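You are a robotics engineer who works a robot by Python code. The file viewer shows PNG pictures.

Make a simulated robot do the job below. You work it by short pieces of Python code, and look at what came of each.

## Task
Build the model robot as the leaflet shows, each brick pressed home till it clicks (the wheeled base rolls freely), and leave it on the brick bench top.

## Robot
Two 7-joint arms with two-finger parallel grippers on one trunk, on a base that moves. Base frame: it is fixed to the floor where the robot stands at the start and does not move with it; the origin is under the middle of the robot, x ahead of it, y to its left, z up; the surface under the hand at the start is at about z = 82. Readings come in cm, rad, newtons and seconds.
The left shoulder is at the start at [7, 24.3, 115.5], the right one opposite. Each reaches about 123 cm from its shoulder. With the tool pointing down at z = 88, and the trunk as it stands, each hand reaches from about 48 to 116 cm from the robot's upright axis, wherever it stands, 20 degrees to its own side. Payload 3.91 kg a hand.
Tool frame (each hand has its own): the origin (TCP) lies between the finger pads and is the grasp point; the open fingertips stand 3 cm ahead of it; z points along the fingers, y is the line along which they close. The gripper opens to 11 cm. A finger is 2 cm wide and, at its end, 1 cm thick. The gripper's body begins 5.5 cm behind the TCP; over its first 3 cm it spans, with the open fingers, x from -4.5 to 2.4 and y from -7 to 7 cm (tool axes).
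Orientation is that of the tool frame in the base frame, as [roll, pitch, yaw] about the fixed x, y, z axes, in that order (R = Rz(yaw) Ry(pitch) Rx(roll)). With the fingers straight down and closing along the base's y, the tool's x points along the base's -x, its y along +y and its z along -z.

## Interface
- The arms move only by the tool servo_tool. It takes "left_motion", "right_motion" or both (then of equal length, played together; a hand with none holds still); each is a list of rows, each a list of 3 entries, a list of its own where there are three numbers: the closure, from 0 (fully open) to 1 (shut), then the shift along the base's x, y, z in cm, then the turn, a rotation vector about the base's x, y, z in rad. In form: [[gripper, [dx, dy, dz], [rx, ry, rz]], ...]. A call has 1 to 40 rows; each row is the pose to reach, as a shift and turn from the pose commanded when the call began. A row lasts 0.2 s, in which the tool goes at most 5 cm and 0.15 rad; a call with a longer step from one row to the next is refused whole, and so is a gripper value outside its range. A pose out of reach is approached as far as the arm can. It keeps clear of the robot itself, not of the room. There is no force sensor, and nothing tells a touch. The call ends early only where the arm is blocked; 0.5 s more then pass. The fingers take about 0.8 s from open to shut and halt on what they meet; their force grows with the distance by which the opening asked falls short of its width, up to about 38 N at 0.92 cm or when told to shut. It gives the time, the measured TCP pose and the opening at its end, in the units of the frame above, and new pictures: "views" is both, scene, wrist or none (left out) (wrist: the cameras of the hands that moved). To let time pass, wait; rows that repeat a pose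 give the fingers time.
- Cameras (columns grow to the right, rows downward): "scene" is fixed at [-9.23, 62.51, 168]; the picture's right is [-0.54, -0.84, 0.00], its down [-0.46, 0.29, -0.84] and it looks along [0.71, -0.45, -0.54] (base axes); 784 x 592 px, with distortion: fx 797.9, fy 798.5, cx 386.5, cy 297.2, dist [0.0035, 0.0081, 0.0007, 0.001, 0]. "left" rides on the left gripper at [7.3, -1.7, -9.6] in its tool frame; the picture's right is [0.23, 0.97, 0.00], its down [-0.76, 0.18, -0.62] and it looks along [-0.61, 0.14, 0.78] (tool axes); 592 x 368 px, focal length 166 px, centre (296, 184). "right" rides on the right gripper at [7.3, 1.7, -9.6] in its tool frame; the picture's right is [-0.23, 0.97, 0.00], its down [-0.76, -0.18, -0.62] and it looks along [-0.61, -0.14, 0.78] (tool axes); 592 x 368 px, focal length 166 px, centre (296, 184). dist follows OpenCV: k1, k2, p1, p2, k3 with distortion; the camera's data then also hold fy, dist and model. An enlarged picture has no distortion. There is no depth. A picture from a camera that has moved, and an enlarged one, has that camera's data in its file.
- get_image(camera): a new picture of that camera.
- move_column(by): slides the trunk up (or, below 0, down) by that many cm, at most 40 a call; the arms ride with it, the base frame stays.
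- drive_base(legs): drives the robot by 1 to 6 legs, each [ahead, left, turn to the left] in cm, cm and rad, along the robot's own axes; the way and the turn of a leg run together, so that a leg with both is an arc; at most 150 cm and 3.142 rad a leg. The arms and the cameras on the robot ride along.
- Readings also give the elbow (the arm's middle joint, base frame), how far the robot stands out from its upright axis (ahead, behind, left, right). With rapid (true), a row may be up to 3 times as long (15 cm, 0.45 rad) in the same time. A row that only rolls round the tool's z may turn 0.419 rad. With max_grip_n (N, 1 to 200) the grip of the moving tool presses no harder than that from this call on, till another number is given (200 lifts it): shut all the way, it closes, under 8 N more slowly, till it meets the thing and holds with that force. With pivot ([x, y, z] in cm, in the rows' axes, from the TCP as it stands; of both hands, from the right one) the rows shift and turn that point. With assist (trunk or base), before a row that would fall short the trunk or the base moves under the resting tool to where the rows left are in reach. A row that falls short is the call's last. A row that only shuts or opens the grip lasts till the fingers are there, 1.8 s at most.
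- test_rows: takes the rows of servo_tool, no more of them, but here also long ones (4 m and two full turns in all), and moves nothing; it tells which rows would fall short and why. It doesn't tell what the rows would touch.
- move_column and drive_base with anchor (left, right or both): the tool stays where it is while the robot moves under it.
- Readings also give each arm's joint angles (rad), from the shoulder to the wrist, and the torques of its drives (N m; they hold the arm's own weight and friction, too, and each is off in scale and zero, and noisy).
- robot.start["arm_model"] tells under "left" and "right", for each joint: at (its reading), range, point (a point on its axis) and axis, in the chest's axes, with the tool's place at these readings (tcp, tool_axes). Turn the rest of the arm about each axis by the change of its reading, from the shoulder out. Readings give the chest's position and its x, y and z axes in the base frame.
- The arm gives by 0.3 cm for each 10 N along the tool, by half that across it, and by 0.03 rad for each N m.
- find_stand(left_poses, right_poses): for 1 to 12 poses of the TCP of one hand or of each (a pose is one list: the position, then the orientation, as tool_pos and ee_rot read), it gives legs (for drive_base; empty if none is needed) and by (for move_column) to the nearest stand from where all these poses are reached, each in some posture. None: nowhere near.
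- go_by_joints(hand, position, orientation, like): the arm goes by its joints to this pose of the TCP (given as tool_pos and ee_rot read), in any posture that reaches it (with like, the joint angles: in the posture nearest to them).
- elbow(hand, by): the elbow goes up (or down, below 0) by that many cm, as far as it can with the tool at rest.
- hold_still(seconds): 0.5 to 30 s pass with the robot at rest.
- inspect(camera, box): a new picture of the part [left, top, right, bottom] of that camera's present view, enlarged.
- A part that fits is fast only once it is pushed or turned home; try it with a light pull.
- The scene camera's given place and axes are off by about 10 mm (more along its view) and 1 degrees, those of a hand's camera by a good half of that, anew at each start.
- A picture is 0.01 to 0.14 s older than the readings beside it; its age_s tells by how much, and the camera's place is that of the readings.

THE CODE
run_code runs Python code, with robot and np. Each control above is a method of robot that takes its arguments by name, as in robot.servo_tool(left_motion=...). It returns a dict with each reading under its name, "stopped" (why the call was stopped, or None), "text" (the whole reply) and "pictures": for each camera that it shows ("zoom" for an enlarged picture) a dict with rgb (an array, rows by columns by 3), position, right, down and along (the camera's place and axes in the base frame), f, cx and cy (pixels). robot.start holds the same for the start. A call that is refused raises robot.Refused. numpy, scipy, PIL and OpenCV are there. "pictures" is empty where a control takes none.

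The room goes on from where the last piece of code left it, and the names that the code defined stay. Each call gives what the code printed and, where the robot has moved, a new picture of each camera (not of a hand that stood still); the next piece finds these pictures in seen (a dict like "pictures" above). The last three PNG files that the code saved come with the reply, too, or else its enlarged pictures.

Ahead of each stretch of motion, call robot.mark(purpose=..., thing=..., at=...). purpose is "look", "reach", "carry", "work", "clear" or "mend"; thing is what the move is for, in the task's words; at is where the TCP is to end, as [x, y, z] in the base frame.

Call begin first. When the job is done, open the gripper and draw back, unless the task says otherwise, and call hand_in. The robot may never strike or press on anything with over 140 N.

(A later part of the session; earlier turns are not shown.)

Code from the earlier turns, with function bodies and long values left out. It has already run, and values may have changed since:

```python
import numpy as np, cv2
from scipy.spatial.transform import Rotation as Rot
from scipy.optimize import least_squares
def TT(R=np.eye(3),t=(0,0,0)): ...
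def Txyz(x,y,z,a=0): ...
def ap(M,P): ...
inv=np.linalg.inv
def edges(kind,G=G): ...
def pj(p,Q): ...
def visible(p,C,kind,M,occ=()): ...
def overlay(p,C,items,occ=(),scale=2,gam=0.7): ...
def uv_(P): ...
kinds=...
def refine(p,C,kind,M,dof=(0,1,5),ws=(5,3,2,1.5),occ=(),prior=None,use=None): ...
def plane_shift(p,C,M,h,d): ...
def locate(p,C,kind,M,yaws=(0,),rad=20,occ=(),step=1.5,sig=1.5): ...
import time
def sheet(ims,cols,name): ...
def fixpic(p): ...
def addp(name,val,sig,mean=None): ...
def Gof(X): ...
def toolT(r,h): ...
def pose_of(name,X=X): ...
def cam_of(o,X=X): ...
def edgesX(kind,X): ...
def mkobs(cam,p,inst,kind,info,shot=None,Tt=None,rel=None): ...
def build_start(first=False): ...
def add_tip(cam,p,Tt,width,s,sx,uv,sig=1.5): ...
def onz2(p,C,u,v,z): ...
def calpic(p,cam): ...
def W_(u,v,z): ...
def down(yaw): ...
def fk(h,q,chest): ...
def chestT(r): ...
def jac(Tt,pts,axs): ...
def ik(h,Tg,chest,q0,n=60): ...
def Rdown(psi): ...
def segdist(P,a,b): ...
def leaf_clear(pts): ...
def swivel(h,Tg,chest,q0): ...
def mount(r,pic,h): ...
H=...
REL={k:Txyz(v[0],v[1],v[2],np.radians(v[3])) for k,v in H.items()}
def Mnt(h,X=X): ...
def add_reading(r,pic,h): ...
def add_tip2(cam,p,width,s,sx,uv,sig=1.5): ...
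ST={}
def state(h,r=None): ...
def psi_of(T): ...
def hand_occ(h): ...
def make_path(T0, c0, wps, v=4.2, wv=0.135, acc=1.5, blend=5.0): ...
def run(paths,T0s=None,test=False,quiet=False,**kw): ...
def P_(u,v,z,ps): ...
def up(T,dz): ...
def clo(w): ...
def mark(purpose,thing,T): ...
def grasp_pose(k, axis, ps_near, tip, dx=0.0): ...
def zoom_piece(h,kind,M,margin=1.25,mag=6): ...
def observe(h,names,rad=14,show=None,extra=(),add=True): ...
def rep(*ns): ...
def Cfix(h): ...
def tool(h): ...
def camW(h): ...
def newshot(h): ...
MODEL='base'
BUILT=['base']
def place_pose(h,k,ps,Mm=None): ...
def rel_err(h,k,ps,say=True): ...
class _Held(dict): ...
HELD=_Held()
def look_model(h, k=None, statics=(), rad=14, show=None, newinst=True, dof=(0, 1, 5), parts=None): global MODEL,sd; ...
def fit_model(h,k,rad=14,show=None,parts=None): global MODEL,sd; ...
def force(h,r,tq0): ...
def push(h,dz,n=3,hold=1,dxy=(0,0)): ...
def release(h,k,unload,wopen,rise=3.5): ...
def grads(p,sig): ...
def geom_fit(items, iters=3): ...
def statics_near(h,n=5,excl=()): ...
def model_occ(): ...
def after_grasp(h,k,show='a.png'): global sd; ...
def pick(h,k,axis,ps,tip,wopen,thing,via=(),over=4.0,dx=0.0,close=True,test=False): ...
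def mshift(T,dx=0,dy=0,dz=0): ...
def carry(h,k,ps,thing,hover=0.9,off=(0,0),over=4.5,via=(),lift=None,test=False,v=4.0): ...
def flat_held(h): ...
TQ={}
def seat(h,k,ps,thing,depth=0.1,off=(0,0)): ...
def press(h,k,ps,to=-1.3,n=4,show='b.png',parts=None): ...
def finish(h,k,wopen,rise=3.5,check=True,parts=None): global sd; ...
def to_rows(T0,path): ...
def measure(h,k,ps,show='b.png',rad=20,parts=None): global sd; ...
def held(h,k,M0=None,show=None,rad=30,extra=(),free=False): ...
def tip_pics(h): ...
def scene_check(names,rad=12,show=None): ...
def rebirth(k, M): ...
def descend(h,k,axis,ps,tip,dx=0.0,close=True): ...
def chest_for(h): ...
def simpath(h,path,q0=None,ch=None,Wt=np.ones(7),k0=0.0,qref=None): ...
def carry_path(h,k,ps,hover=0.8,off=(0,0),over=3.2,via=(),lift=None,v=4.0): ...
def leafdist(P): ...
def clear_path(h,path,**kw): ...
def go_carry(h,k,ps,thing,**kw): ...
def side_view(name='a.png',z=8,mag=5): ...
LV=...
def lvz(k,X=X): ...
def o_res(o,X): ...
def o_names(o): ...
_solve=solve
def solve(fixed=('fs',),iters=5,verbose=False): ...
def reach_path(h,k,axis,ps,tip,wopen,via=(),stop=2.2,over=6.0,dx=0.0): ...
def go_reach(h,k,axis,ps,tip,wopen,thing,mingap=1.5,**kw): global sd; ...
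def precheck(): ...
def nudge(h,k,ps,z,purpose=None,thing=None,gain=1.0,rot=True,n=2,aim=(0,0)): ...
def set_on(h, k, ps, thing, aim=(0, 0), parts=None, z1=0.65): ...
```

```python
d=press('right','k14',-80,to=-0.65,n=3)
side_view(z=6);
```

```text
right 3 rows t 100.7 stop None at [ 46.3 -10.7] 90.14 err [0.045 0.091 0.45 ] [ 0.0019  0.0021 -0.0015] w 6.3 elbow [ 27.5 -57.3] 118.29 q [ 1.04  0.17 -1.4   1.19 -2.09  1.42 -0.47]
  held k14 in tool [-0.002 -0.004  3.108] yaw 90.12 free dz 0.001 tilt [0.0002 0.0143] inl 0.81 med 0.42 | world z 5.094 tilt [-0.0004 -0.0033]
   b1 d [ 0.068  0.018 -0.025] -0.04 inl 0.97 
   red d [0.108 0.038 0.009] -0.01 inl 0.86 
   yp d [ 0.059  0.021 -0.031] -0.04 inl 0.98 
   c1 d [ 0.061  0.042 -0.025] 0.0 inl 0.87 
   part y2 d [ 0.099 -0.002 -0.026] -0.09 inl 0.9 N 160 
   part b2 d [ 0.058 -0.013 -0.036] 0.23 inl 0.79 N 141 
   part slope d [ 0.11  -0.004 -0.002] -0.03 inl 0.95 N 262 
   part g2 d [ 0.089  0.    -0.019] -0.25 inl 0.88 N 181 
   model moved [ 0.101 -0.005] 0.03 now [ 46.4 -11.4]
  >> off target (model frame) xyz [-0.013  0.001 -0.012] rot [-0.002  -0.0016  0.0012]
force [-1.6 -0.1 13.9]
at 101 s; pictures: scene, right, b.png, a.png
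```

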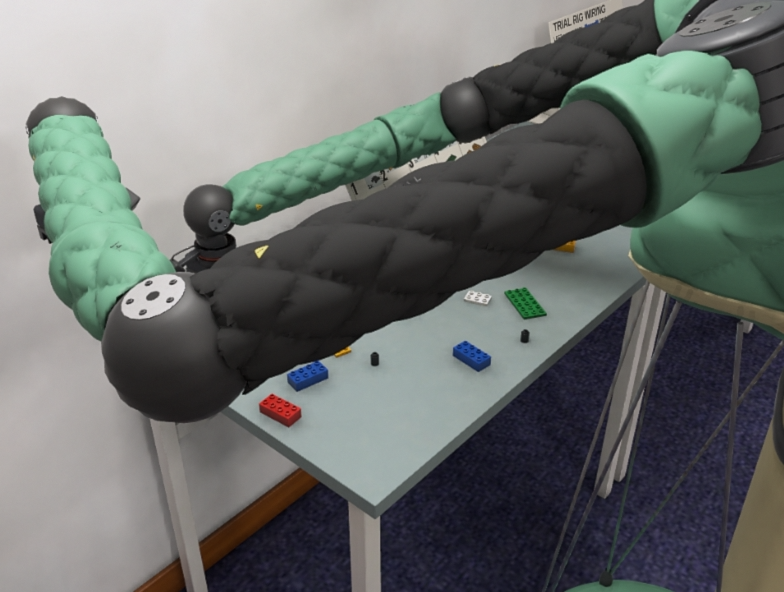

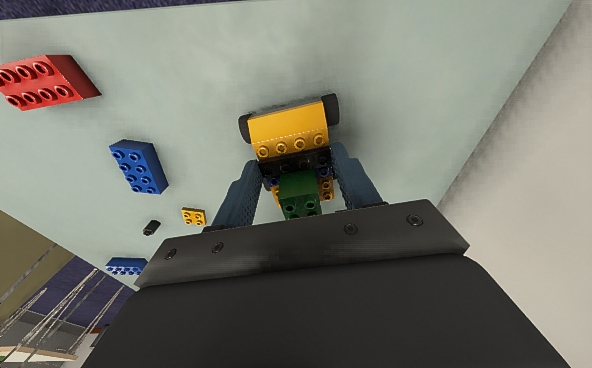

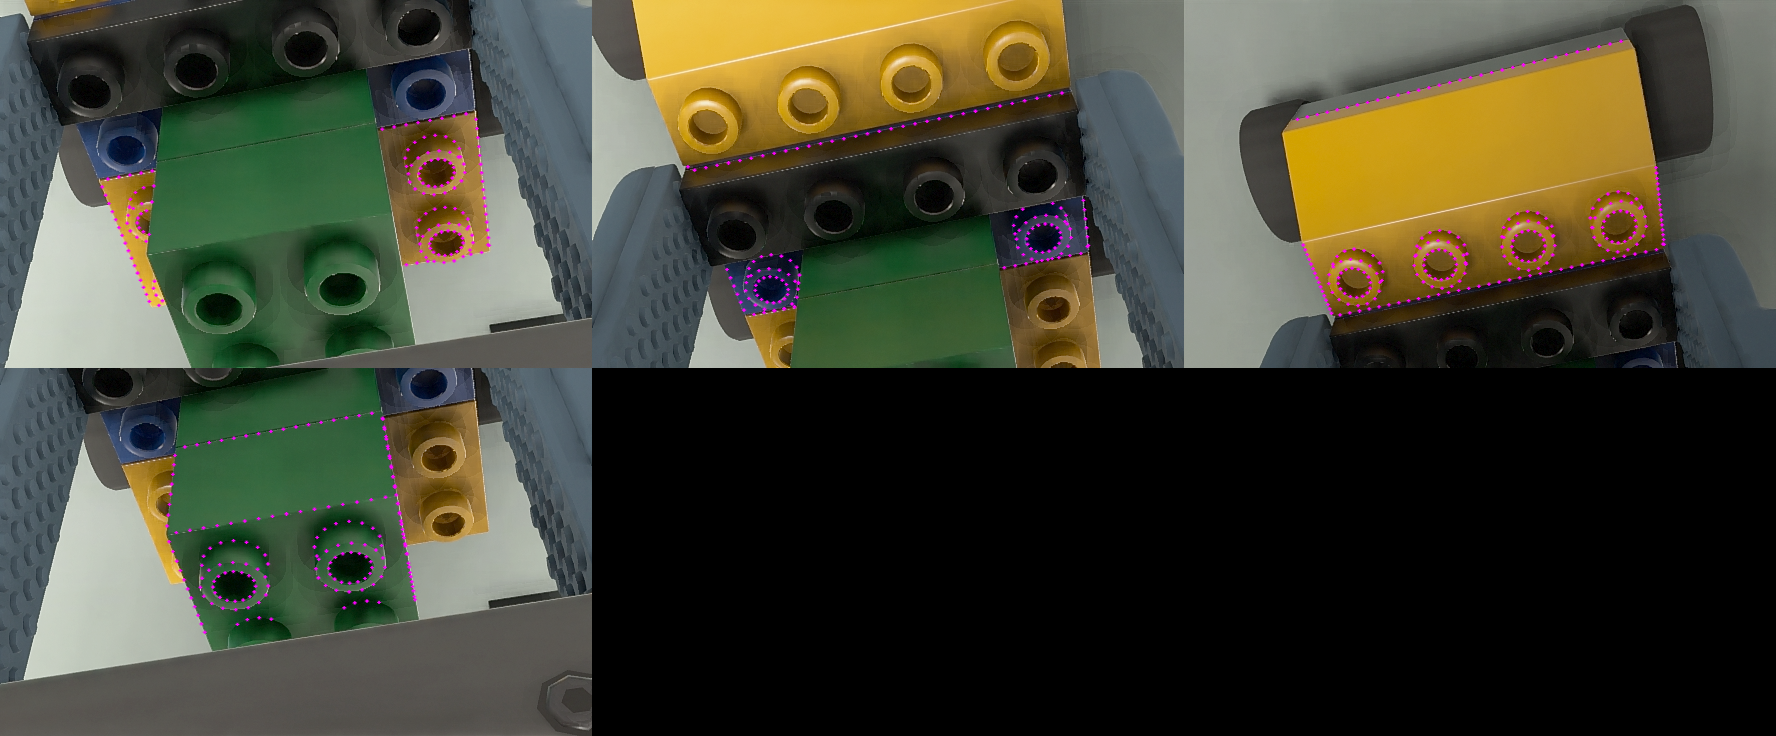

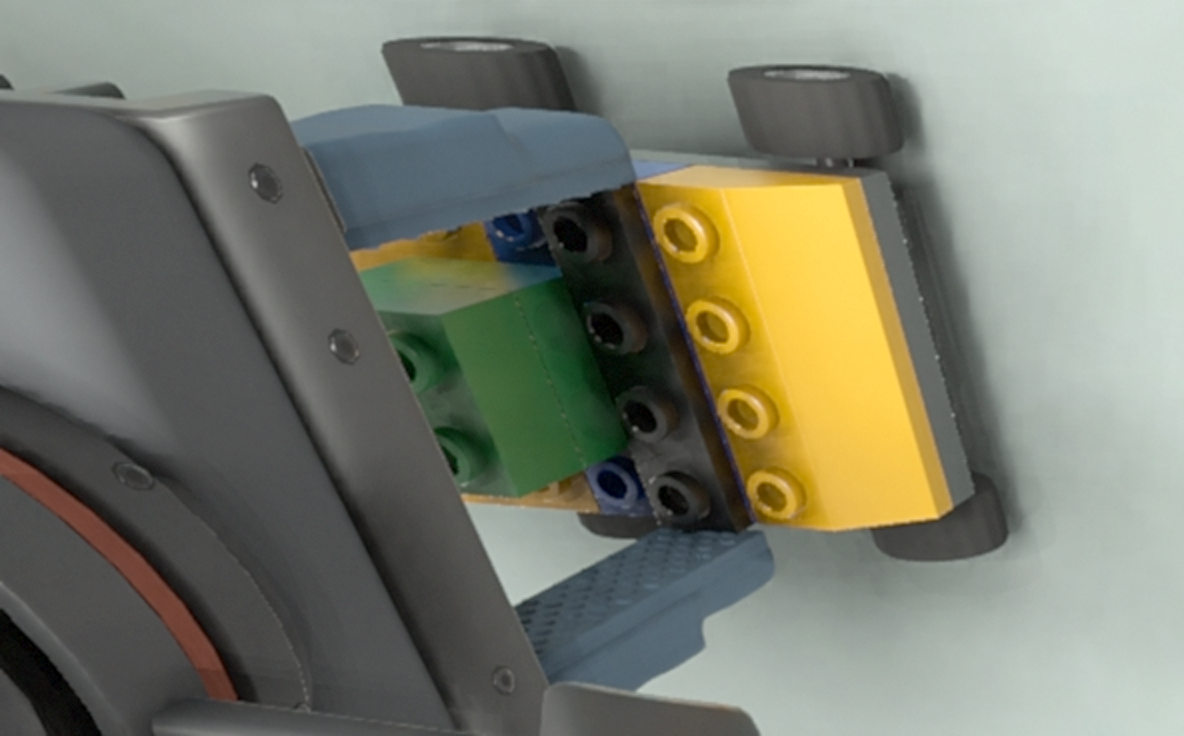

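```python
r=finish('right','k14',8.4,rise=6.0)
scene_check(['b3'])
ok=go_reach('right','b3',0,-97,0.55,8.4,'blue 2x4 brick (step 4)',via=[(P_(26,-24,96,-88),clo(8.4),12)],stop=2.4)
if ok:
    r=descend('right','b3',0,-97,0.55); M=after_grasp('right','b3')
```

```text
right 10 rows t 103.3 stop None at [ 46.3 -10.9] 96.074 err [ 0.117 -0.172 -0.735] [-0.002   0.001   0.0006] w 8.4 elbow [ 28.8 -59. ] 121.15 q [ 1.09  0.2  -1.39  1.28 -2.06  1.5  -0.43]
   b1 d [ 0.07  -0.049 -0.06 ] 0.03 inl 0.97 
   red d [ 0.102 -0.038 -0.023] 0.05 inl 0.9 
   kp d [ 0.054 -0.027 -0.076] 0.1 inl 0.92 
   yp d [ 0.061 -0.078 -0.089] 0.11 inl 0.95 
   part y2 d [-0.088 -0.001  0.063] -0.06 inl 0.9 N 195 
   part b2 d [-0.025 -0.012  0.178] -0.45 inl 0.58 N 183 
   part slope d [-0.11  -0.002  0.049] -0.07 inl 0.89 N 262 
   part g2 d [-0.087 -0.004  0.066] -0.35 inl 0.87 N 286 
   part k14 d [-0.149  0.011 -0.014] -0.04 inl 0.85 N 284 
   model moved [-0.121  0.003] -0.04 now [ 46.4 -11.5]
  scene b3 d [ 0.01 -0.  ] 0.0 inl 0.99
forearm gap 5.2 row 1 end 16.4 | hand gap 10.6 | wall gap 16.1 | elbow z [120. 115. 111.] q end [ 0.71  0.67 -1.54  2.2  -2.41  1.55  0.34]
16 rows: every row is in reach
right 16 rows t 106.9 stop None at [  9.9 -36.2] 87.86 err [ 0.122 -0.038 -0.036] [-0.0014 -0.0034  0.0017] w 8.4 elbow [ 16.5 -85.7] 111.15 q [ 0.7   0.66 -1.54  2.18 -2.43  1.55  0.34]
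   b3 d [ 0.221  0.016 -0.092] 0.09 inl 0.95 
piece seen at its place: True psi -97.5
right 5 rows t 109.2 stop None at [ 10.  -36.2] 85.415 err [ 0.182 -0.01  -0.078] [-0.0021  0.0079 -0.0009] w 6.26 elbow [ 16.  -85.6] 110.45 q [ 0.68  0.66 -1.55  2.14 -2.44  1.51  0.32]
  held b3 in tool [0.023 0.003 3.473] yaw 89.85 free dz -0.013 tilt [0.0031 0.0039] inl 0.92 med 0.27 | world z 0.0 tilt [0. 0.]
at 109 s; pictures: scene, right, b.png, a.png
```

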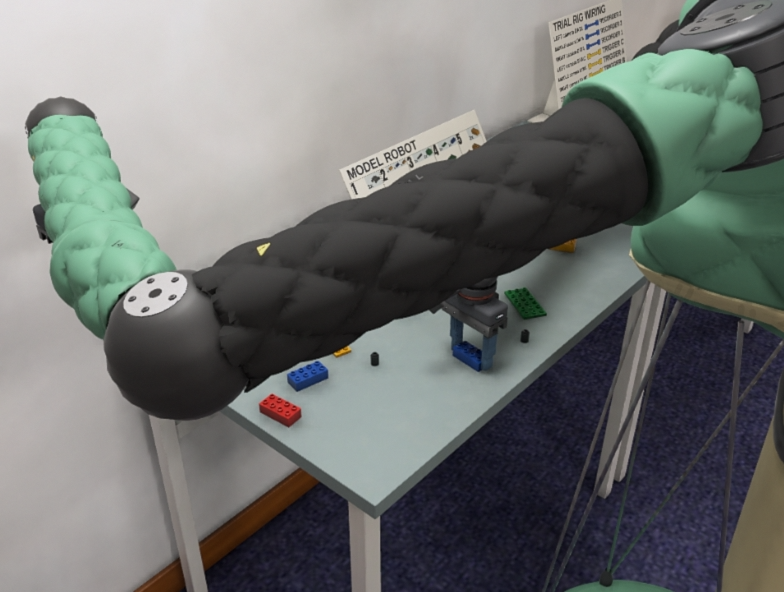

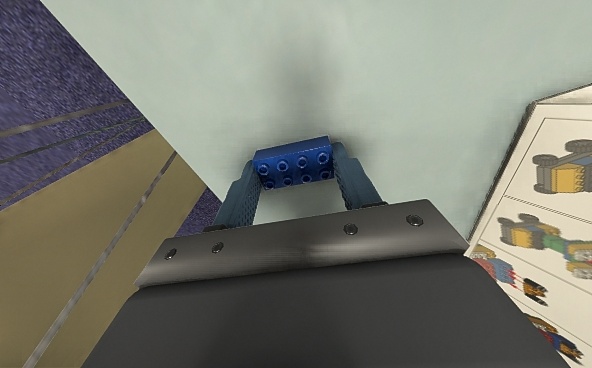

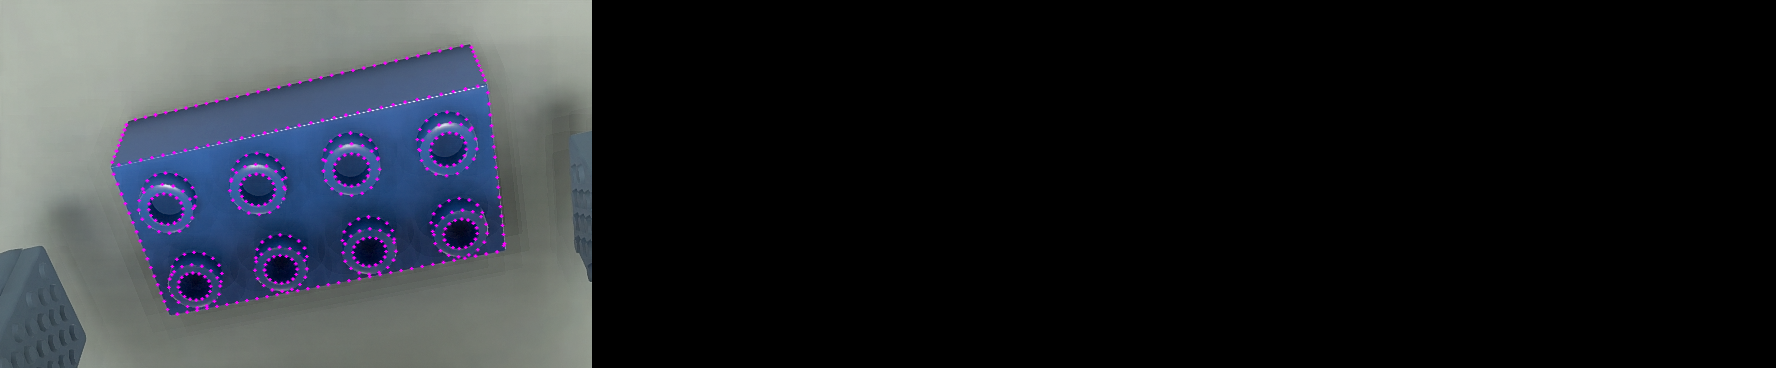

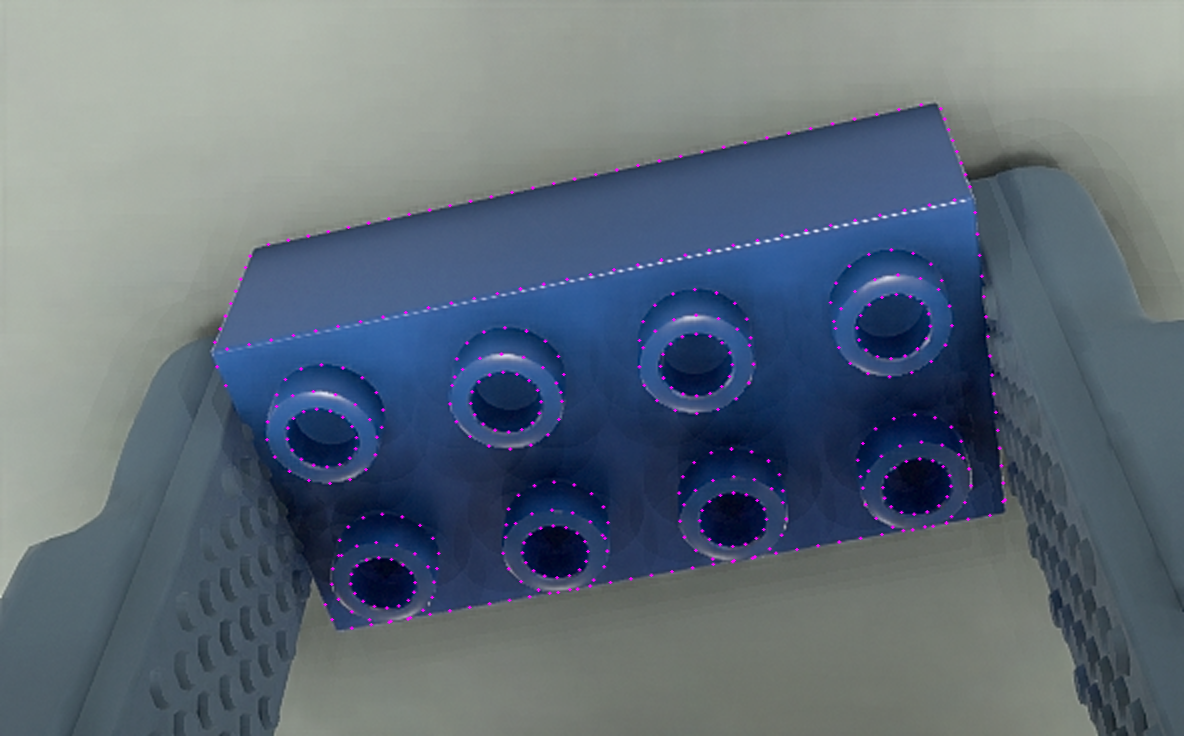

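```python
REL0={k:Txyz(v[0],v[1],0,np.radians(v[3])) for k,v in H.items()}; REL0['base']=np.eye(4)
SUP=dict(y2=['base'],b2=['base'],slope=['base'],g1=['y2','b2'],k14=['b2'],g2=['g1'],b3=['g2'],gp=['b3'],y1=['gp'],y3=['gp'],k22=['gp'],w2=['y1'],w1=['y3'],kp=['k22'],red=['w1','w2'],b1=['kp'],yp=['b1'],c1=['b1'],c2=['b1'])
for k in SUP: addp('dp_'+k,np.zeros(4),[.012,.012,.012,.004])
def chain(k):
    return [] if k=='base' else chain(SUP[k][0])+['dp_'+k]
def defm(k,X=X):
    if k=='base': return np.eye(4)
    N=Txyz(*REL0[k][:2,3],0); return defm(SUP[k][0],X)@N@Txyz(*X['dp_'+k])@inv(N)
def relX(k,X=X): return defm(k,X)@Txyz(0,0,lvz(k,X))@REL0[k]
def o_res(o,X):
    if 'fun' in o: return o['fun'](X)
    M=pose_of(o['inst'],X)
    if 'rel' in o:
        if 'part' not in o: o['part']=[k for k in REL if REL[k] is o['rel']][0]
        M=M@relX(o['part'],X)
    Q=ap(inv(cam_of(o,X))@M,edgesX(o['kind'],X)[o['idx']])
    return ((pj(o['K'],Q)-o['q'])*o['n']).sum(1)
def o_names(o): return o['names'] if 'fun' in o else [o['cam'],o['inst'],'zt','G']+([o['shot']] if o.get('shot') else [])+(['lv']+chain(o['part']) if 'rel' in o else [])
def solve(fixed=('fs','G'),iters=5,verbose=False):
    s=_solve(fixed,min(iters,3),verbose)
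    for k in LV: REL[k][:]=relX(k)
    return s
t0=time.time(); sd=solve(); print(time.time()-t0); rep('lv',*['dp_'+k for k in BUILT[1:]])
r=go_carry('right','b3',-80,'blue 2x4 brick onto the green column',via=[(P_(25,-23,96.5,-88),1,12)],lift=6,over=3.2)
Tp,d,w=measure('right','b3',-80,rad=22)
```

```text
2.970567464828491
lv [3.2348 1.9155 0.64  ] [0.0076 0.0075 0.02  ]
dp_y2 [ 0.0163  0.0003  0.0021 -0.001 ] [0.0026 0.0027 0.007  0.0005]
dp_b2 [ 0.001  -0.0035  0.0057  0.0001] [0.0025 0.002  0.007  0.0006]
dp_slope [ 0.0051  0.0001 -0.0069 -0.001 ] [0.0025 0.0025 0.007  0.0006]
dp_g1 [-0.0044 -0.008  -0.0057 -0.0002] [0.0017 0.0015 0.008  0.0008]
dp_g2 [-0.0014  0.0094  0.0058 -0.0026] [0.0033 0.0016 0.0082 0.001 ]
dp_k14 [-0.0099  0.0067 -0.0018 -0.0003] [0.005  0.0035 0.0104 0.0013]
forearm gap 4.4 row 16 end 4.4 | hand gap 11.6 | wall gap 15.1 | elbow z [110. 116. 120.] q end [ 1.07  0.22 -1.38  1.27 -2.05  1.49 -0.45]
17 rows: every row is in reach
right 17 rows t 113.0 stop None at [ 46.5 -13.1] 95.348 err [-0.18   0.013  0.149] [ 0.0059 -0.0072  0.0001] w 6.25 elbow [ 28.9 -60.6] 120.26 q [ 1.07  0.24 -1.38  1.31 -2.06  1.5  -0.43]
  held b3 in tool [0.023 0.005 3.477] yaw 89.84 free dz -0.004 tilt [0.0001 0.0013] inl 0.94 med 0.22 | world z 9.932 tilt [-0.0072 -0.0059]
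   b1 d [-0.041 -0.008  0.098] 0.1 inl 0.97 
   red d [-0.019 -0.009  0.134] 0.08 inl 0.82 
   yp d [-0.042 -0.024  0.072] 0.07 inl 0.94 
   c1 d [-0.052 -0.053  0.051] -0.0 inl 0.86 
   part b2 d [-0.03  0.   -0.02] 0.19 inl 0.74 N 139 
   part slope d [0.006 0.004 0.04 ] -0.04 inl 0.7 N 261 
   part k14 d [-0.016  0.015 -0.032] 0.05 inl 0.78 N 285 
   model moved [-0.009  0.004] 0.1 now [ 46.4 -11.5]
  >> off target (model frame) xyz [0.083 0.081 0.831] rot [-0.0082 -0.0015 -0.0022]
at 113 s; pictures: scene, right, b.png
```

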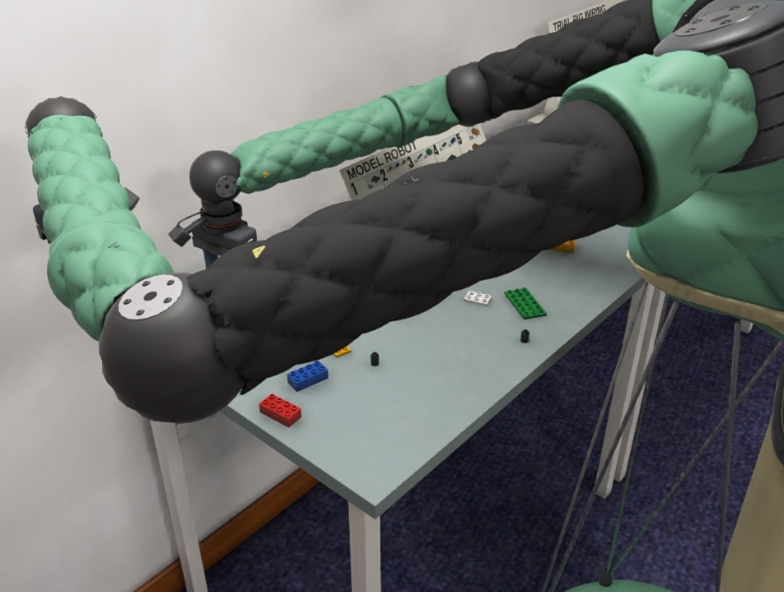

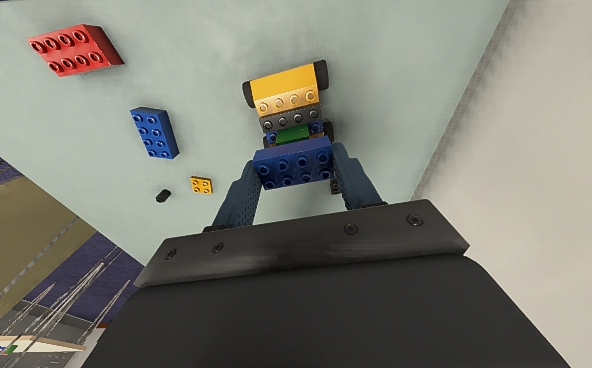

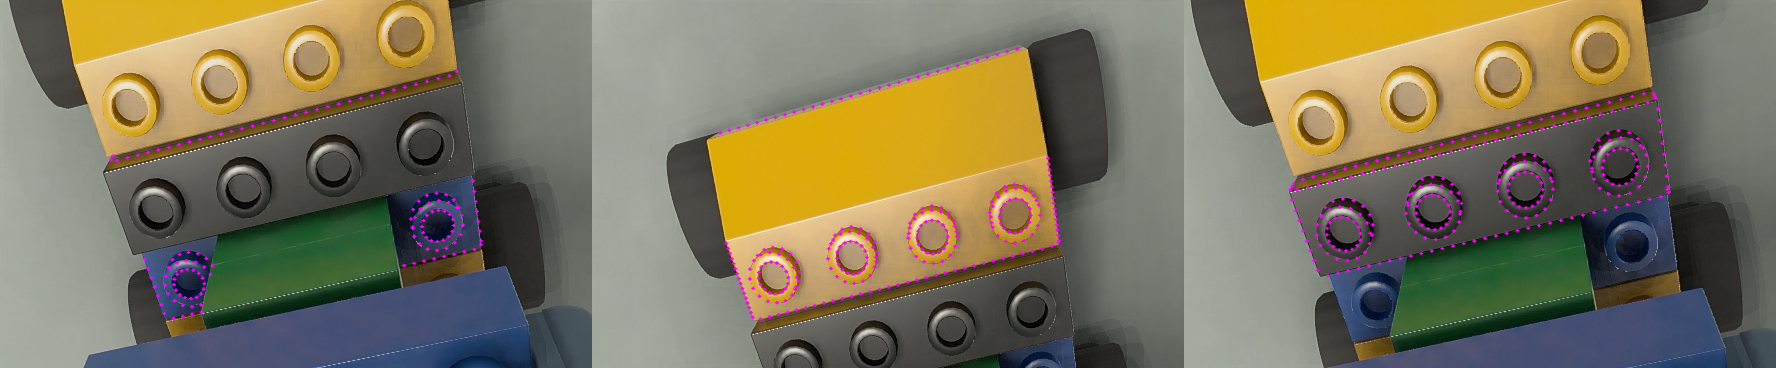

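```python
def seated(d): return d[2]<0.385 and np.hypot(d[0],d[1])<0.06
d=set_on('right','b3',-80,'press the blue 2x4 brick home')
if seated(d): d=press('right','b3',-80,to=-0.7,n=3)
side_view(z=8);
```

```text
right 2 rows t 113.6 stop None at [ 46.8 -13.1] 95.109 err [0.115 0.076 0.056] [ 0.0005 -0.0005 -0.0027] w 6.25 elbow [ 28.6 -60.4] 120.45 q [ 1.07  0.24 -1.38  1.3  -2.06  1.49 -0.44]
  held b3 in tool [0.02  0.004 3.481] yaw 89.83 free dz -0.004 tilt [0.0009 0.0014] inl 0.93 med 0.19 | world z 9.689 tilt [-0.0072 -0.0055]
   b1 d [0.037 0.036 0.012] 0.05 inl 0.97 
   red d [0.066 0.042 0.042] 0.03 inl 0.83 
   yp d [ 0.035  0.028 -0.   ] 0.0 inl 0.93 
   c1 d [ 0.006 -0.013 -0.043] -0.0 inl 0.86 
   part b2 d [-0.03  -0.007 -0.042] -0.01 inl 0.76 N 136 
   part slope d [ 0.012 -0.009  0.039] -0.14 inl 0.7 N 261 
   part k14 d [-0.014  0.004 -0.031] -0.05 inl 0.77 N 284 
   model moved [-0.003 -0.003] -0.01 now [ 46.4 -11.6]
  >> off target (model frame) xyz [ 0.006 -0.091  0.671] rot [-0.0076 -0.0014 -0.0028]
right 4 rows t 114.8 stop None at [ 46.7 -13.1] 94.876 err [0.044 0.055 0.302] [-0.0014 -0.0008  0.0002] w 6.25 elbow [ 28.6 -60.3] 120.24 q [ 1.07  0.24 -1.38  1.3  -2.06  1.49 -0.44]
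  held b3 in tool [0.018 0.003 3.483] yaw 89.83 free dz -0.005 tilt [0.0008 0.0018] inl 0.93 med 0.21 | world z 9.453 tilt [-0.007  -0.0032]
   b1 d [0.117 0.033 0.148] -0.04 inl 0.97 
   red d [0.144 0.032 0.157] 0.0 inl 0.83 
   yp d [0.116 0.021 0.155] -0.05 inl 0.94 
   c1 d [ 0.088 -0.023  0.121] 0.0 inl 0.87 
   part b2 d [0.005 0.033 0.011] -0.3 inl 0.78 N 139 
   part slope d [0.03  0.004 0.041] -0.55 inl 0.7 N 261 
   part k14 d [ 0.01   0.029 -0.01 ] -0.42 inl 0.77 N 284 
   model moved [0.014 0.03 ] -0.4 now [ 46.4 -11.5]
  >> off target (model frame) xyz [ 0.018 -0.005  0.328] rot [-0.0075 -0.0017  0.0041]
force [-1.7 -1.5  5.9]
right 3 rows t 115.6 stop None at [ 46.6 -13. ] 94.369 err [-0.079  0.139  0.489] [ 0.0007  0.0016 -0.0004] w 6.25 elbow [ 28.5 -59.9] 119.97 q [ 1.06  0.23 -1.38  1.28 -2.06  1.48 -0.44]
  held b3 in tool [0.017 0.002 3.485] yaw 89.83 free dz -0.006 tilt [0.0011 0.0024] inl 0.93 med 0.22 | world z 8.946 tilt [-0.0044 -0.0054]
   b1 d [-0.078  0.117 -0.035] 0.0 inl 0.98 
   red d [-0.027  0.128  0.022] -0.02 inl 0.84 
   yp d [-0.089  0.105 -0.051] -0.03 inl 0.94 
   c1 d [-0.118  0.068 -0.078] 0.0 inl 0.86 
   part b2 d [ 0.023 -0.005 -0.021] 0.04 inl 0.76 N 137 
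   part slope d [ 0.052 -0.007  0.023] -0.11 inl 0.73 N 261 
   part k14 d [ 0.034  0.001 -0.024] -0.01 inl 0.77 N 252 
   model moved [ 0.04  -0.003] -0.01 now [ 46.4 -11.5]
  >> off target (model frame) xyz [ 0.014 -0.007  0.006] rot [-0.0066 -0.0022  0.0042]
force [-2.6 -3.5 17. ]
at 116 s; pictures: scene, right, b.png, a.png
```

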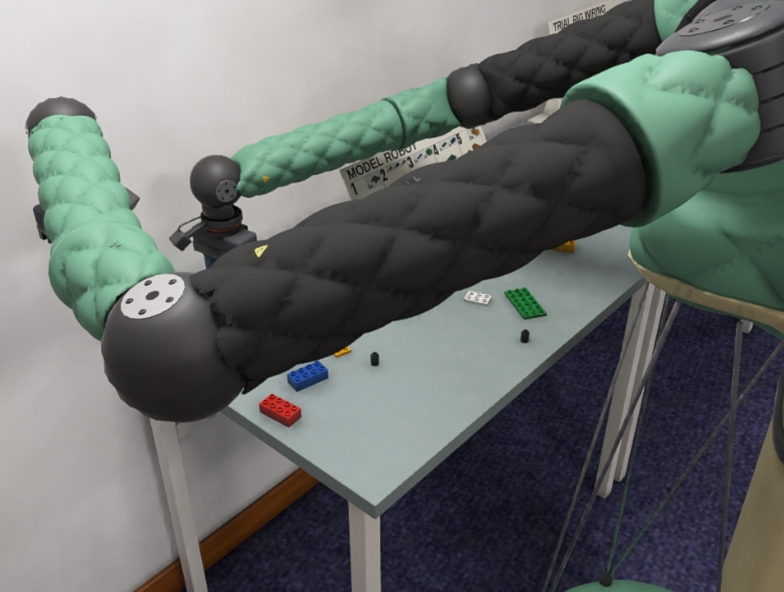

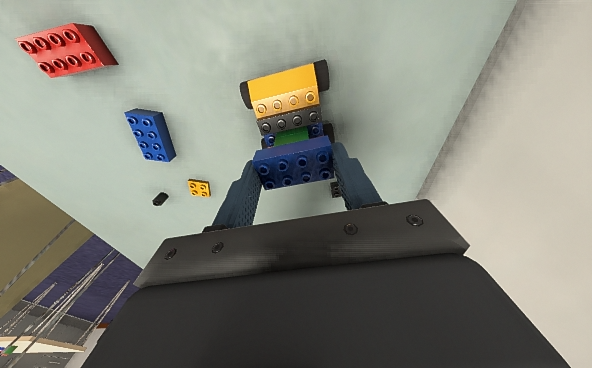

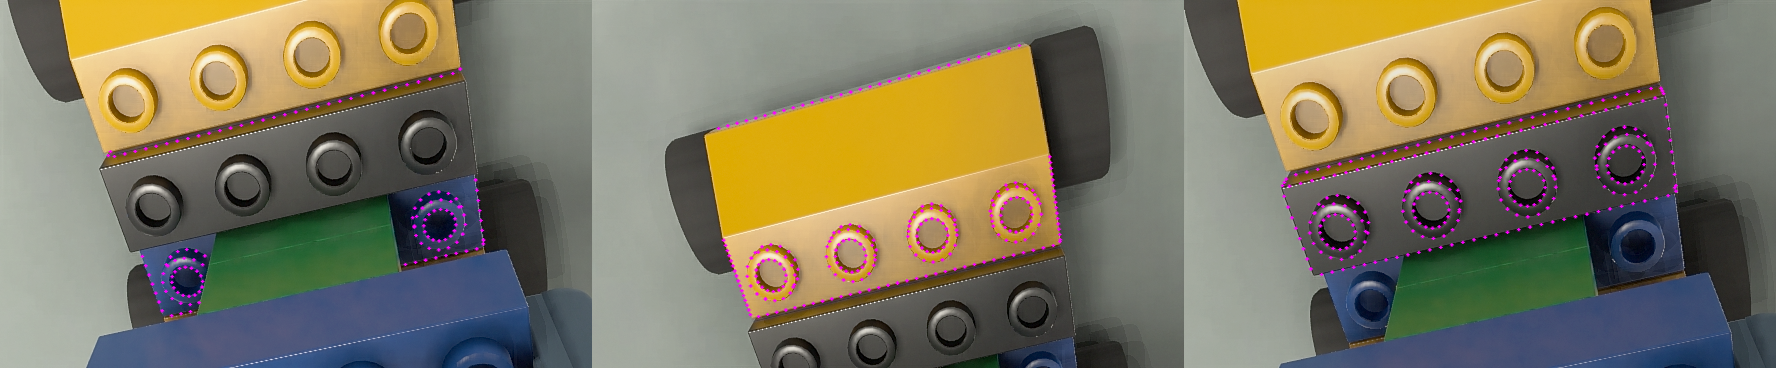

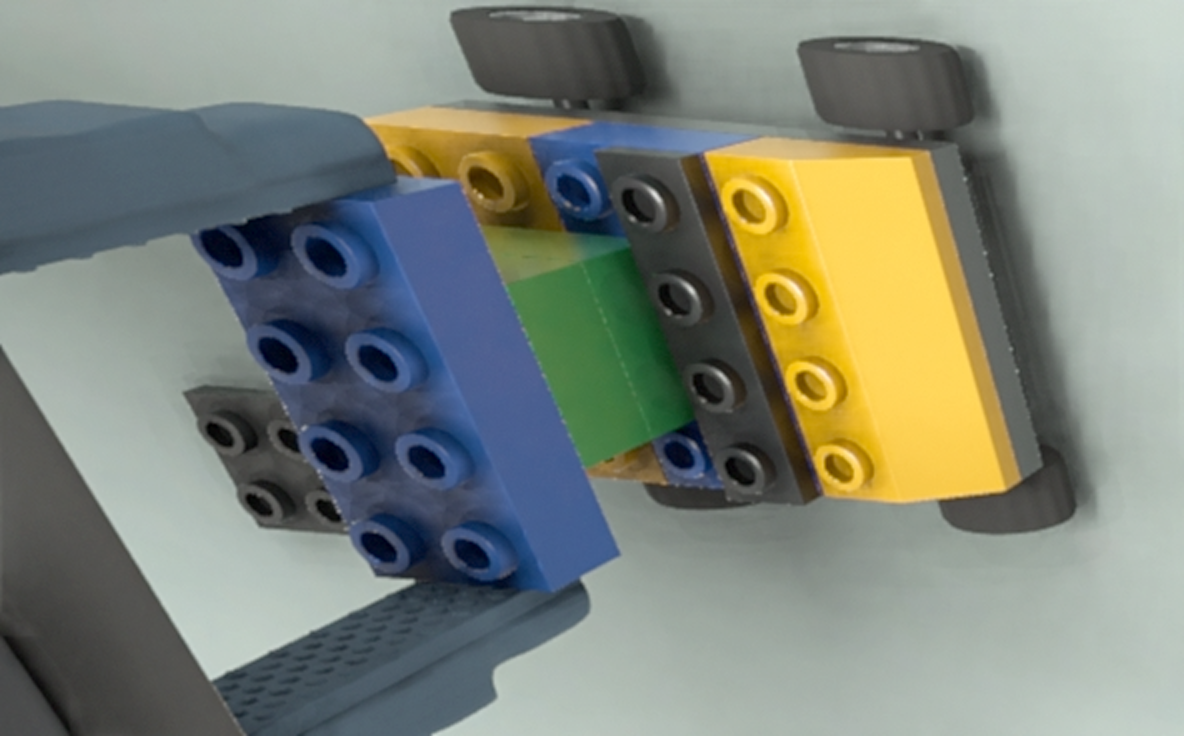

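```python
r=finish('right','b3',8.6,rise=3.5)
scene_check(['gp'])
ok=go_reach('right','gp',0,-123,0.13,11.0,'green 3x6 plate (step 4)',via=[(P_(24,-30,97,-98),clo(10),12)],stop=2.0,dx=-0.8)
if ok:
    r=descend('right','gp',0,-123,0.14,dx=-0.8); M=after_grasp('right','gp')
```

```text
right 8 rows t 117.7 stop None at [ 46.7 -13. ] 97.862 err [ 0.041  0.098 -0.748] [-0.0016  0.0007  0.005 ] w 8.56 elbow [ 29.2 -61.1] 121.48 q [ 1.09  0.25 -1.37  1.33 -2.04  1.52 -0.42]
   kp d [-0.044  0.176  0.03 ] -0.02 inl 0.93 
   b1 d [-0.02   0.177  0.034] 0.0 inl 0.96 
   red d [0.011 0.18  0.067] -0.03 inl 0.83 
   yp d [-0.032  0.165  0.018] -0.01 inl 0.92 
   part b2 d [-0.006 -0.009  0.107] 0.13 inl 0.64 N 132 
   part slope d [-0.087  0.019  0.04 ] 0.23 inl 0.69 N 262 
   part k14 d [-0.108  0.015 -0.015] 0.36 inl 0.79 N 284 
   part b3 d [-0.107  0.035  0.007] 0.32 inl 0.91 N 476 
   model moved [-0.079 -0.002] 0.28 now [ 46.4 -11.6]
  scene gp d [-0. -0.] 0.0 inl 0.97
forearm gap 5.7 row 1 end 21.4 | hand gap 6.1 | wall gap 15.6 | elbow z [121. 116. 122.] q end [ 0.55  1.13 -1.43  2.3  -2.43  1.3   0.52]
19 rows: every row is in reach
right 19 rows t 122.6 stop None at [ 12.3 -58.2] 87.021 err [ 0.123  0.006 -0.043] [ 0.0004 -0.0011 -0.0005] w 10.96 elbow [   6.3 -105.6] 122.36 q [ 0.54  1.12 -1.42  2.29 -2.44  1.3   0.52]
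   gp d [ 0.042 -0.025 -0.119] -0.0 inl 0.98 
   c2 d [ 0.065 -0.031 -0.119] 0.0 inl 0.74 
piece seen at its place: True psi -122.7
right 5 rows t 124.7 stop None at [ 12.2 -58.2] 85.142 err [0.008 0.011 0.072] [-0.0007  0.0016 -0.0027] w 9.46 elbow [   6.4 -105.4] 121.52 q [ 0.52  1.1  -1.42  2.26 -2.46  1.28  0.52]
   c2 d [0.142 0.034 0.067] 0.0 inl 0.73 
  held gp in tool [ 0.818 -0.009  3.153] yaw -90.1 free dz 0.02 tilt [-0.0023 -0.0034] inl 0.96 med 0.25 | world z 0.0 tilt [0. 0.]
at 125 s; pictures: scene, right, b.png, a.png
```

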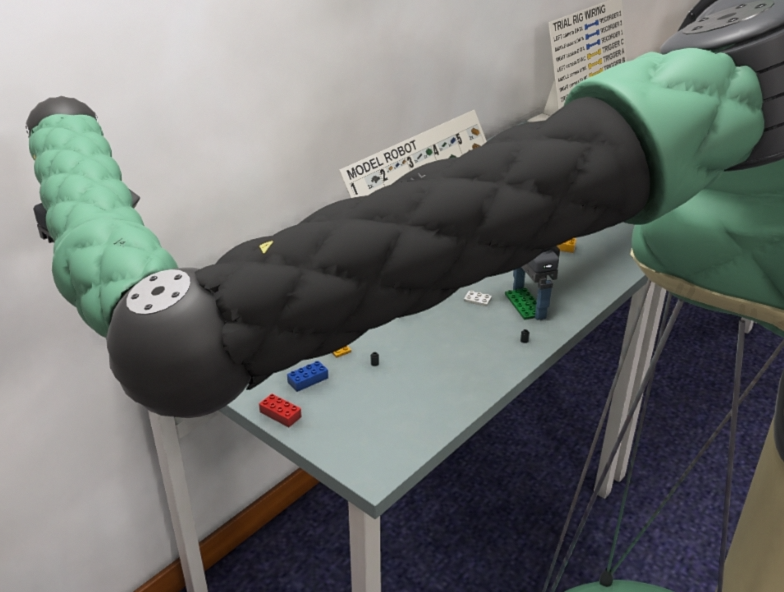

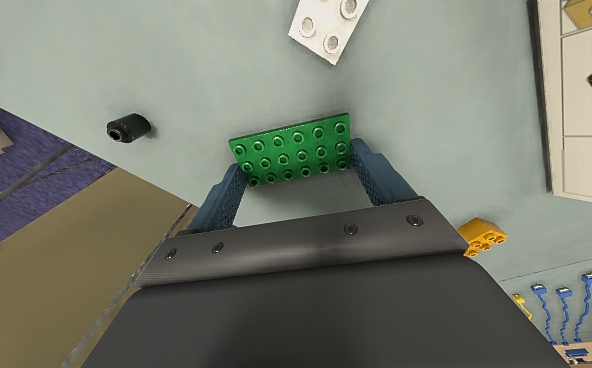

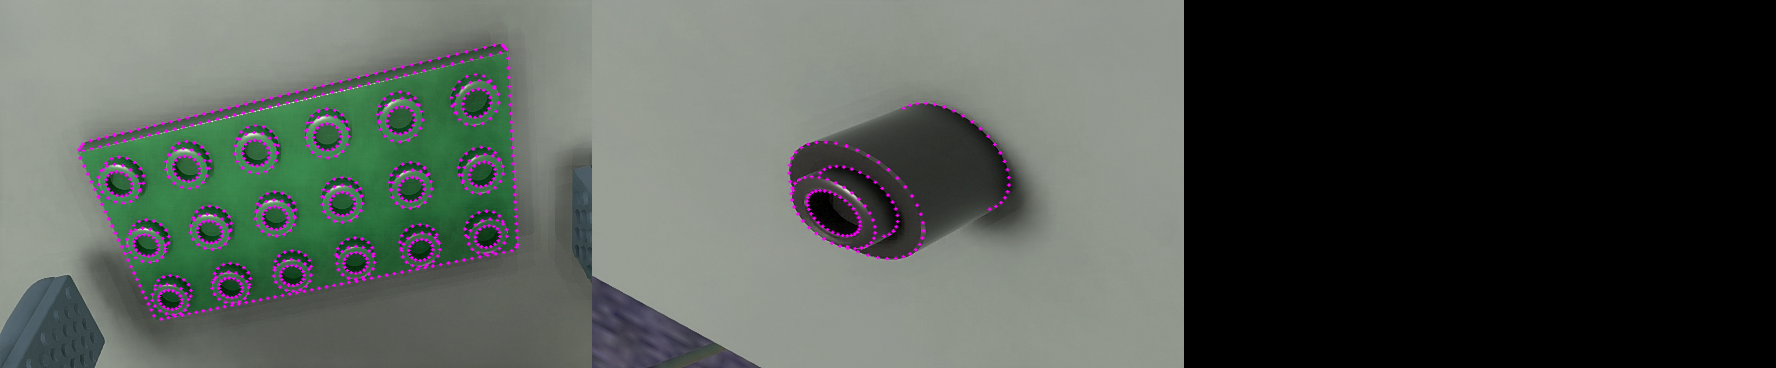

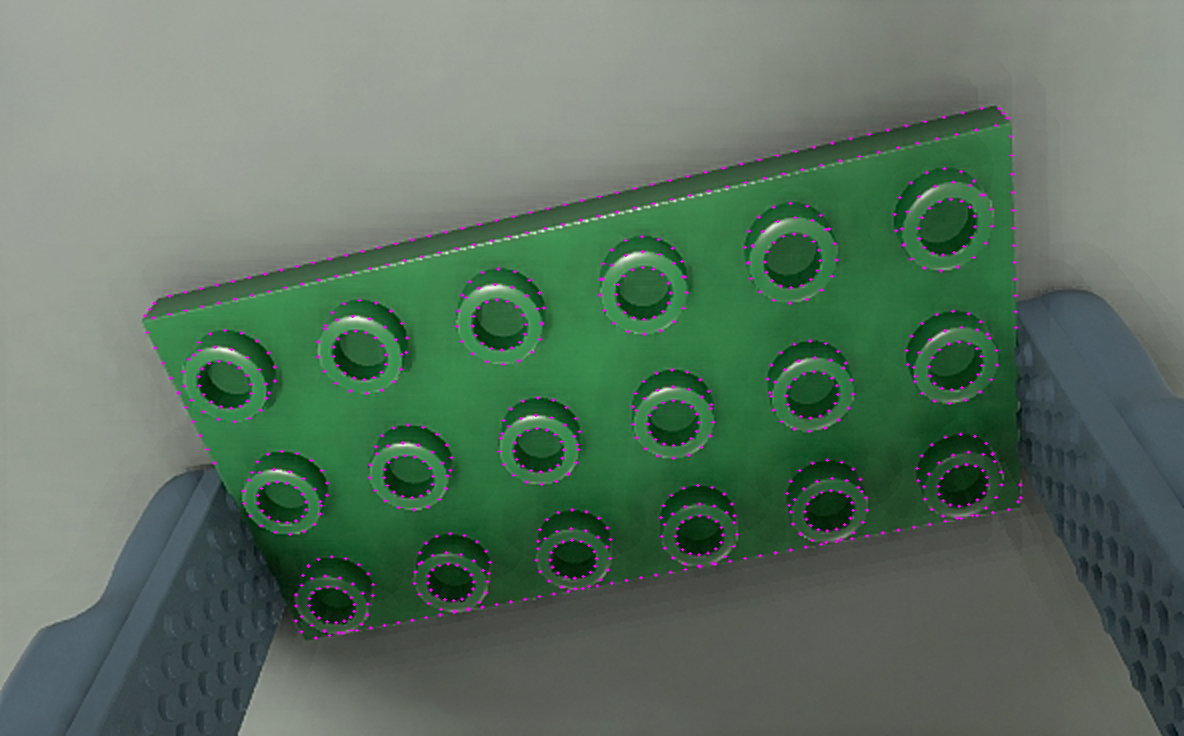

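```python
r=go_carry('right','gp',-80,'green 3x6 plate onto the blue brick',via=[(P_(23,-29,98,-98),1,12)],lift=5,over=3.2)
Tp,d,w=measure('right','gp',-80,rad=22)
def cross_check(k,h='right',o='left'):
    # the other hand's camera: held piece against the model, heights taken as known
    state(o,ST[h]['r']); Mh=tool(h)@HELD[h]; C=camW(o); Mm=pose_of(MODEL); ho=[hand_occ(h),hand_occ(o)]
    Bo,To=hand_occ(h); ho.append((([((-5,-7,-24),(4.5,7,-8)),((4,-3,-14),(10.5,4,-7.5))],[]),To))
    items=[(b_,Mm@REL[b_]) for b_ in BUILT]+[(k,Mh)]; ob=[]
    for b_,M0 in items:
        occ=ho+[(kinds[c_],M) for c_,M in items if c_!=b_]
        if len(visible(ST[o]['pic'],C,kinds[b_],M0,occ)[0])<70: continue
        p=zoom_piece(o,kinds[b_],M0); M=locate(p,C,kinds[b_],M0,rad=10,occ=occ); M,info=refine(p,C,kinds[b_],M,ws=(3,2,1.5),occ=occ,dof=(0,1,5) if kinds[b_]!='rnd' else (0,1))
        if info and info['inl']>0.6: ob.append((b_,p,info,M0))
    if k not in [x[0] for x in ob] or len(ob)<2: print('cross check: not seen'); return
    def f(x):
        out=[]
        for b_,p,info,M0 in ob:
            M=TT(t=x[:3])@M0
            if b_==k: M=TT(t=Mm[:3,:3]@[x[3],x[4],0])@M
            out.append(((pj(p,ap(inv(C)@M,edges(kinds[b_])[0][info['idx']]))-info['q'])*info['n']).sum(1))
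        return np.r_[np.concatenate(out),x[:3]/0.03]
    s=least_squares(f,np.zeros(5),loss='cauchy',f_scale=.7,x_scale=.05); print('  cross check: held piece differs by',s.x[3:].round(3),'from',[x[0] for x in ob])
cross_check('gp')
```

```text
forearm gap 5.3 row 20 end 5.3 | hand gap 7.2 | wall gap 15.3 | elbow z [121. 115. 120.] q end [ 1.08  0.23 -1.37  1.29 -2.05  1.52 -0.45]
21 rows: every row is in reach
right 21 rows t 130.0 stop None at [ 46.8 -13.2] 96.776 err [0.17  0.065 0.005] [ 0.0068 -0.0018 -0.0015] w 9.46 elbow [ 29.1 -60.8] 121.05 q [ 1.09  0.25 -1.38  1.33 -2.05  1.51 -0.42]
  held gp in tool [ 0.822 -0.006  3.153] yaw -90.12 free dz 0.023 tilt [-0.0015 -0.0014] inl 0.94 med 0.25 | world z 11.698 tilt [-0.0018 -0.0068]
   kp d [0.172 0.013 0.026] -0.02 inl 0.93 
   b1 d [ 0.183  0.008 -0.009] 0.04 inl 0.96 
   red d [0.198 0.01  0.011] 0.03 inl 0.84 
   yp d [ 0.167 -0.018 -0.044] -0.03 inl 0.93 
   part slope d [-0.007  0.009  0.039] -0.05 inl 0.71 N 261 
   part k14 d [-0.012 -0.001  0.037] 0.03 inl 0.76 N 284 
   model moved [-0.016  0.007] 0.03 now [ 46.4 -11.6]
  >> off target (model frame) xyz [ 0.105 -0.053  0.798] rot [-0.0034 -0.0047 -0.0016]
  cross check: held piece differs by [-0.017 -0.011] from ['base', 'y2', 'b2', 'slope', 'k14', 'gp']
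at 130 s; pictures: scene, right, b.png
```

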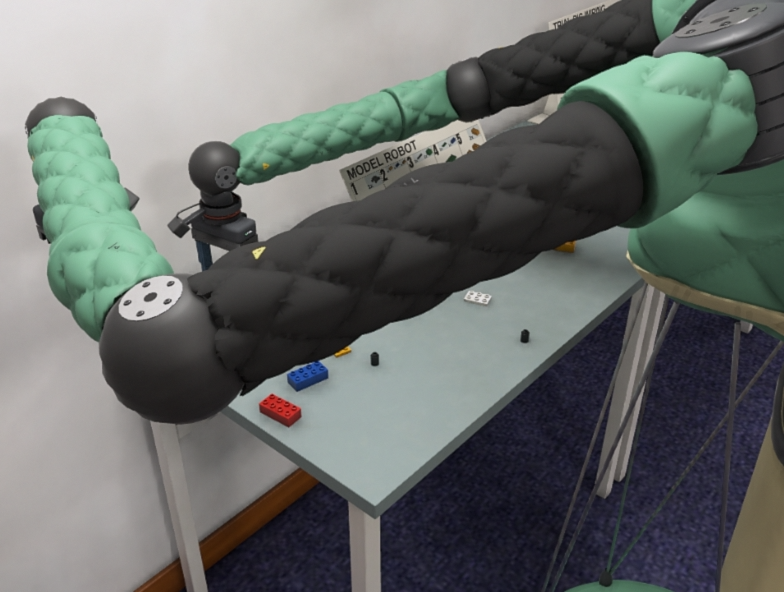

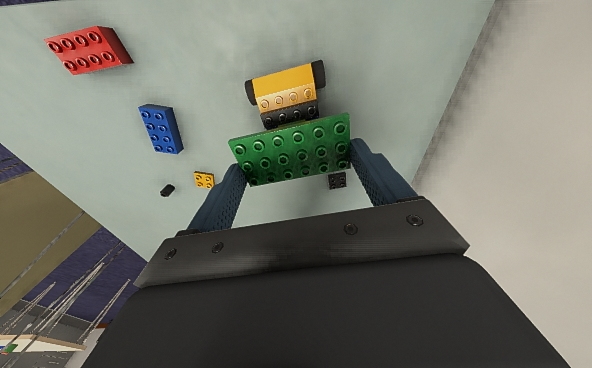

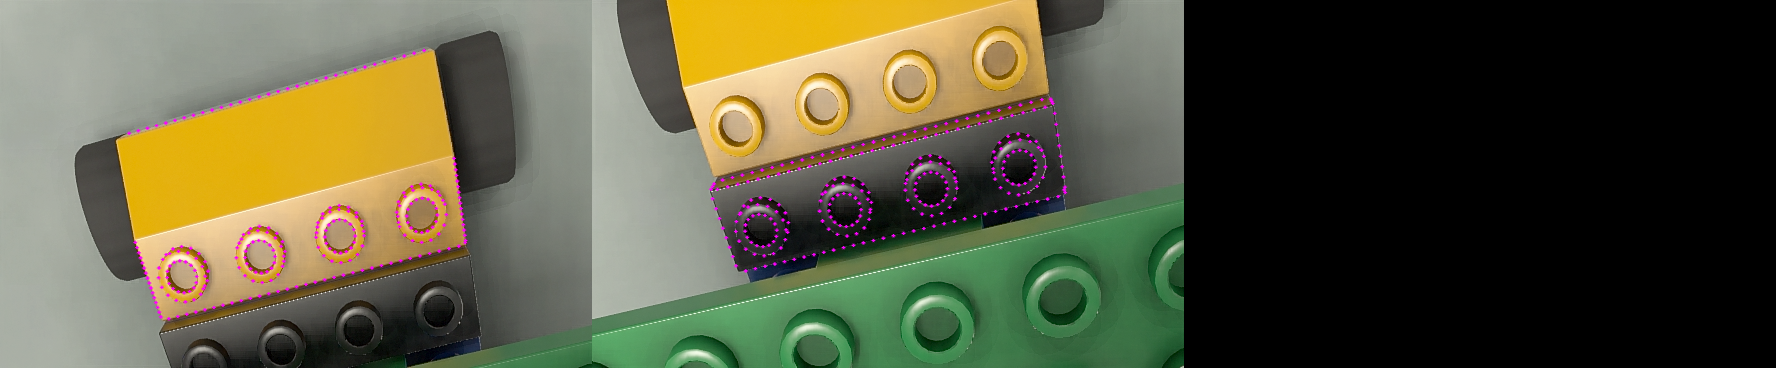

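```python
def set_on(h,k,ps,thing,aim=(0,0),parts=None,z1=0.65,thr=0.15):
    Tp,d,w=rel_err(h,k,ps,say=False); mark('work',thing,Tp)
    if np.hypot(d[0],d[1])>thr or abs(w[2])>0.014:
        nudge(h,k,ps,z1,n=3 if np.hypot(d[0],d[1])>0.25 else 2,aim=aim); Tp,d,w=measure(h,k,ps,parts=parts)
    if np.hypot(d[0],d[1])>0.18: print('still off'); return d
    r=nudge(h,k,ps,0.15,gain=0.85,rot=False,n=4); Tp,d,w=measure(h,k,ps,parts=parts); print('force',force(h,r,TQ[h])); return d
d=set_on('right','gp',-80,'press the green 3x6 plate home')
if seated(d): d=press('right','gp',-80,to=-1.15,n=4)
cross_check('gp'); side_view(z=8);
```

```text
right 4 rows t 130.9 stop None at [ 46.6 -13.3] 96.344 err [ 0.067 -0.085  0.226] [ 0.0027  0.0004 -0.0002] w 9.46 elbow [ 29.  -61.1] 121.05 q [ 1.08  0.25 -1.38  1.32 -2.05  1.5  -0.43]
  held gp in tool [ 0.821 -0.007  3.152] yaw -90.11 free dz 0.022 tilt [-0.0014 -0.0019] inl 0.93 med 0.24 | world z 11.266 tilt [-0.0006 -0.0084]
   kp d [ 0.017 -0.039 -0.01 ] 0.03 inl 0.92 
   b1 d [ 0.027 -0.026  0.051] 0.01 inl 0.95 
   red d [ 0.089 -0.012  0.13 ] -0.03 inl 0.85 
   yp d [ 0.022 -0.026  0.039] -0.01 inl 0.93 
   part slope d [-0.033 -0.031  0.038] -0.32 inl 0.7 N 261 
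   part k14 d [-0.029 -0.036  0.077] -0.28 inl 0.71 N 285 
   model moved [-0.03  -0.031] -0.27 now [ 46.4 -11.6]
  >> off target (model frame) xyz [-0.01   0.025  0.36 ] rot [-0.0047 -0.0057  0.0034]
force [1.9 0.8 4.2]
right 4 rows t 132.1 stop None at [ 46.6 -13.3] 95.945 err [ 0.008 -0.01   0.916] [ 0.0029 -0.0002  0.0006] w 9.46 elbow [ 28.8 -60.8] 120.57 q [ 1.08  0.24 -1.38  1.31 -2.05  1.49 -0.43]
  held gp in tool [ 0.82  -0.009  3.153] yaw -90.1 free dz 0.032 tilt [-0.0009 -0.0063] inl 0.91 med 0.32 | world z 10.865 tilt [-0.002  -0.0101]
   kp d [ 0.035 -0.142 -0.03 ] 0.01 inl 0.93 
   b1 d [ 0.034 -0.14  -0.01 ] 0.03 inl 0.95 
   red d [ 0.073 -0.132  0.038] 0.02 inl 0.83 
   yp d [ 0.031 -0.148 -0.028] 0.04 inl 0.93 
   part slope d [0.136 0.001 0.023] -0.08 inl 0.7 N 261 
   part k14 d [ 0.126  0.001 -0.008] 0.0 inl 0.75 N 284 
   model moved [0.13  0.002] -0.01 now [ 46.4 -11.5]
  >> off target (model frame) xyz [ 0.004 -0.01  -0.009] rot [-0.0063 -0.0074  0.0039]
force [-2.8 -3.2 25.4]
  cross check: held piece differs by [-0.012 -0.011] from ['base', 'y2', 'b2', 'slope', 'k14', 'gp']
at 132 s; pictures: scene, right, b.png, a.png
```

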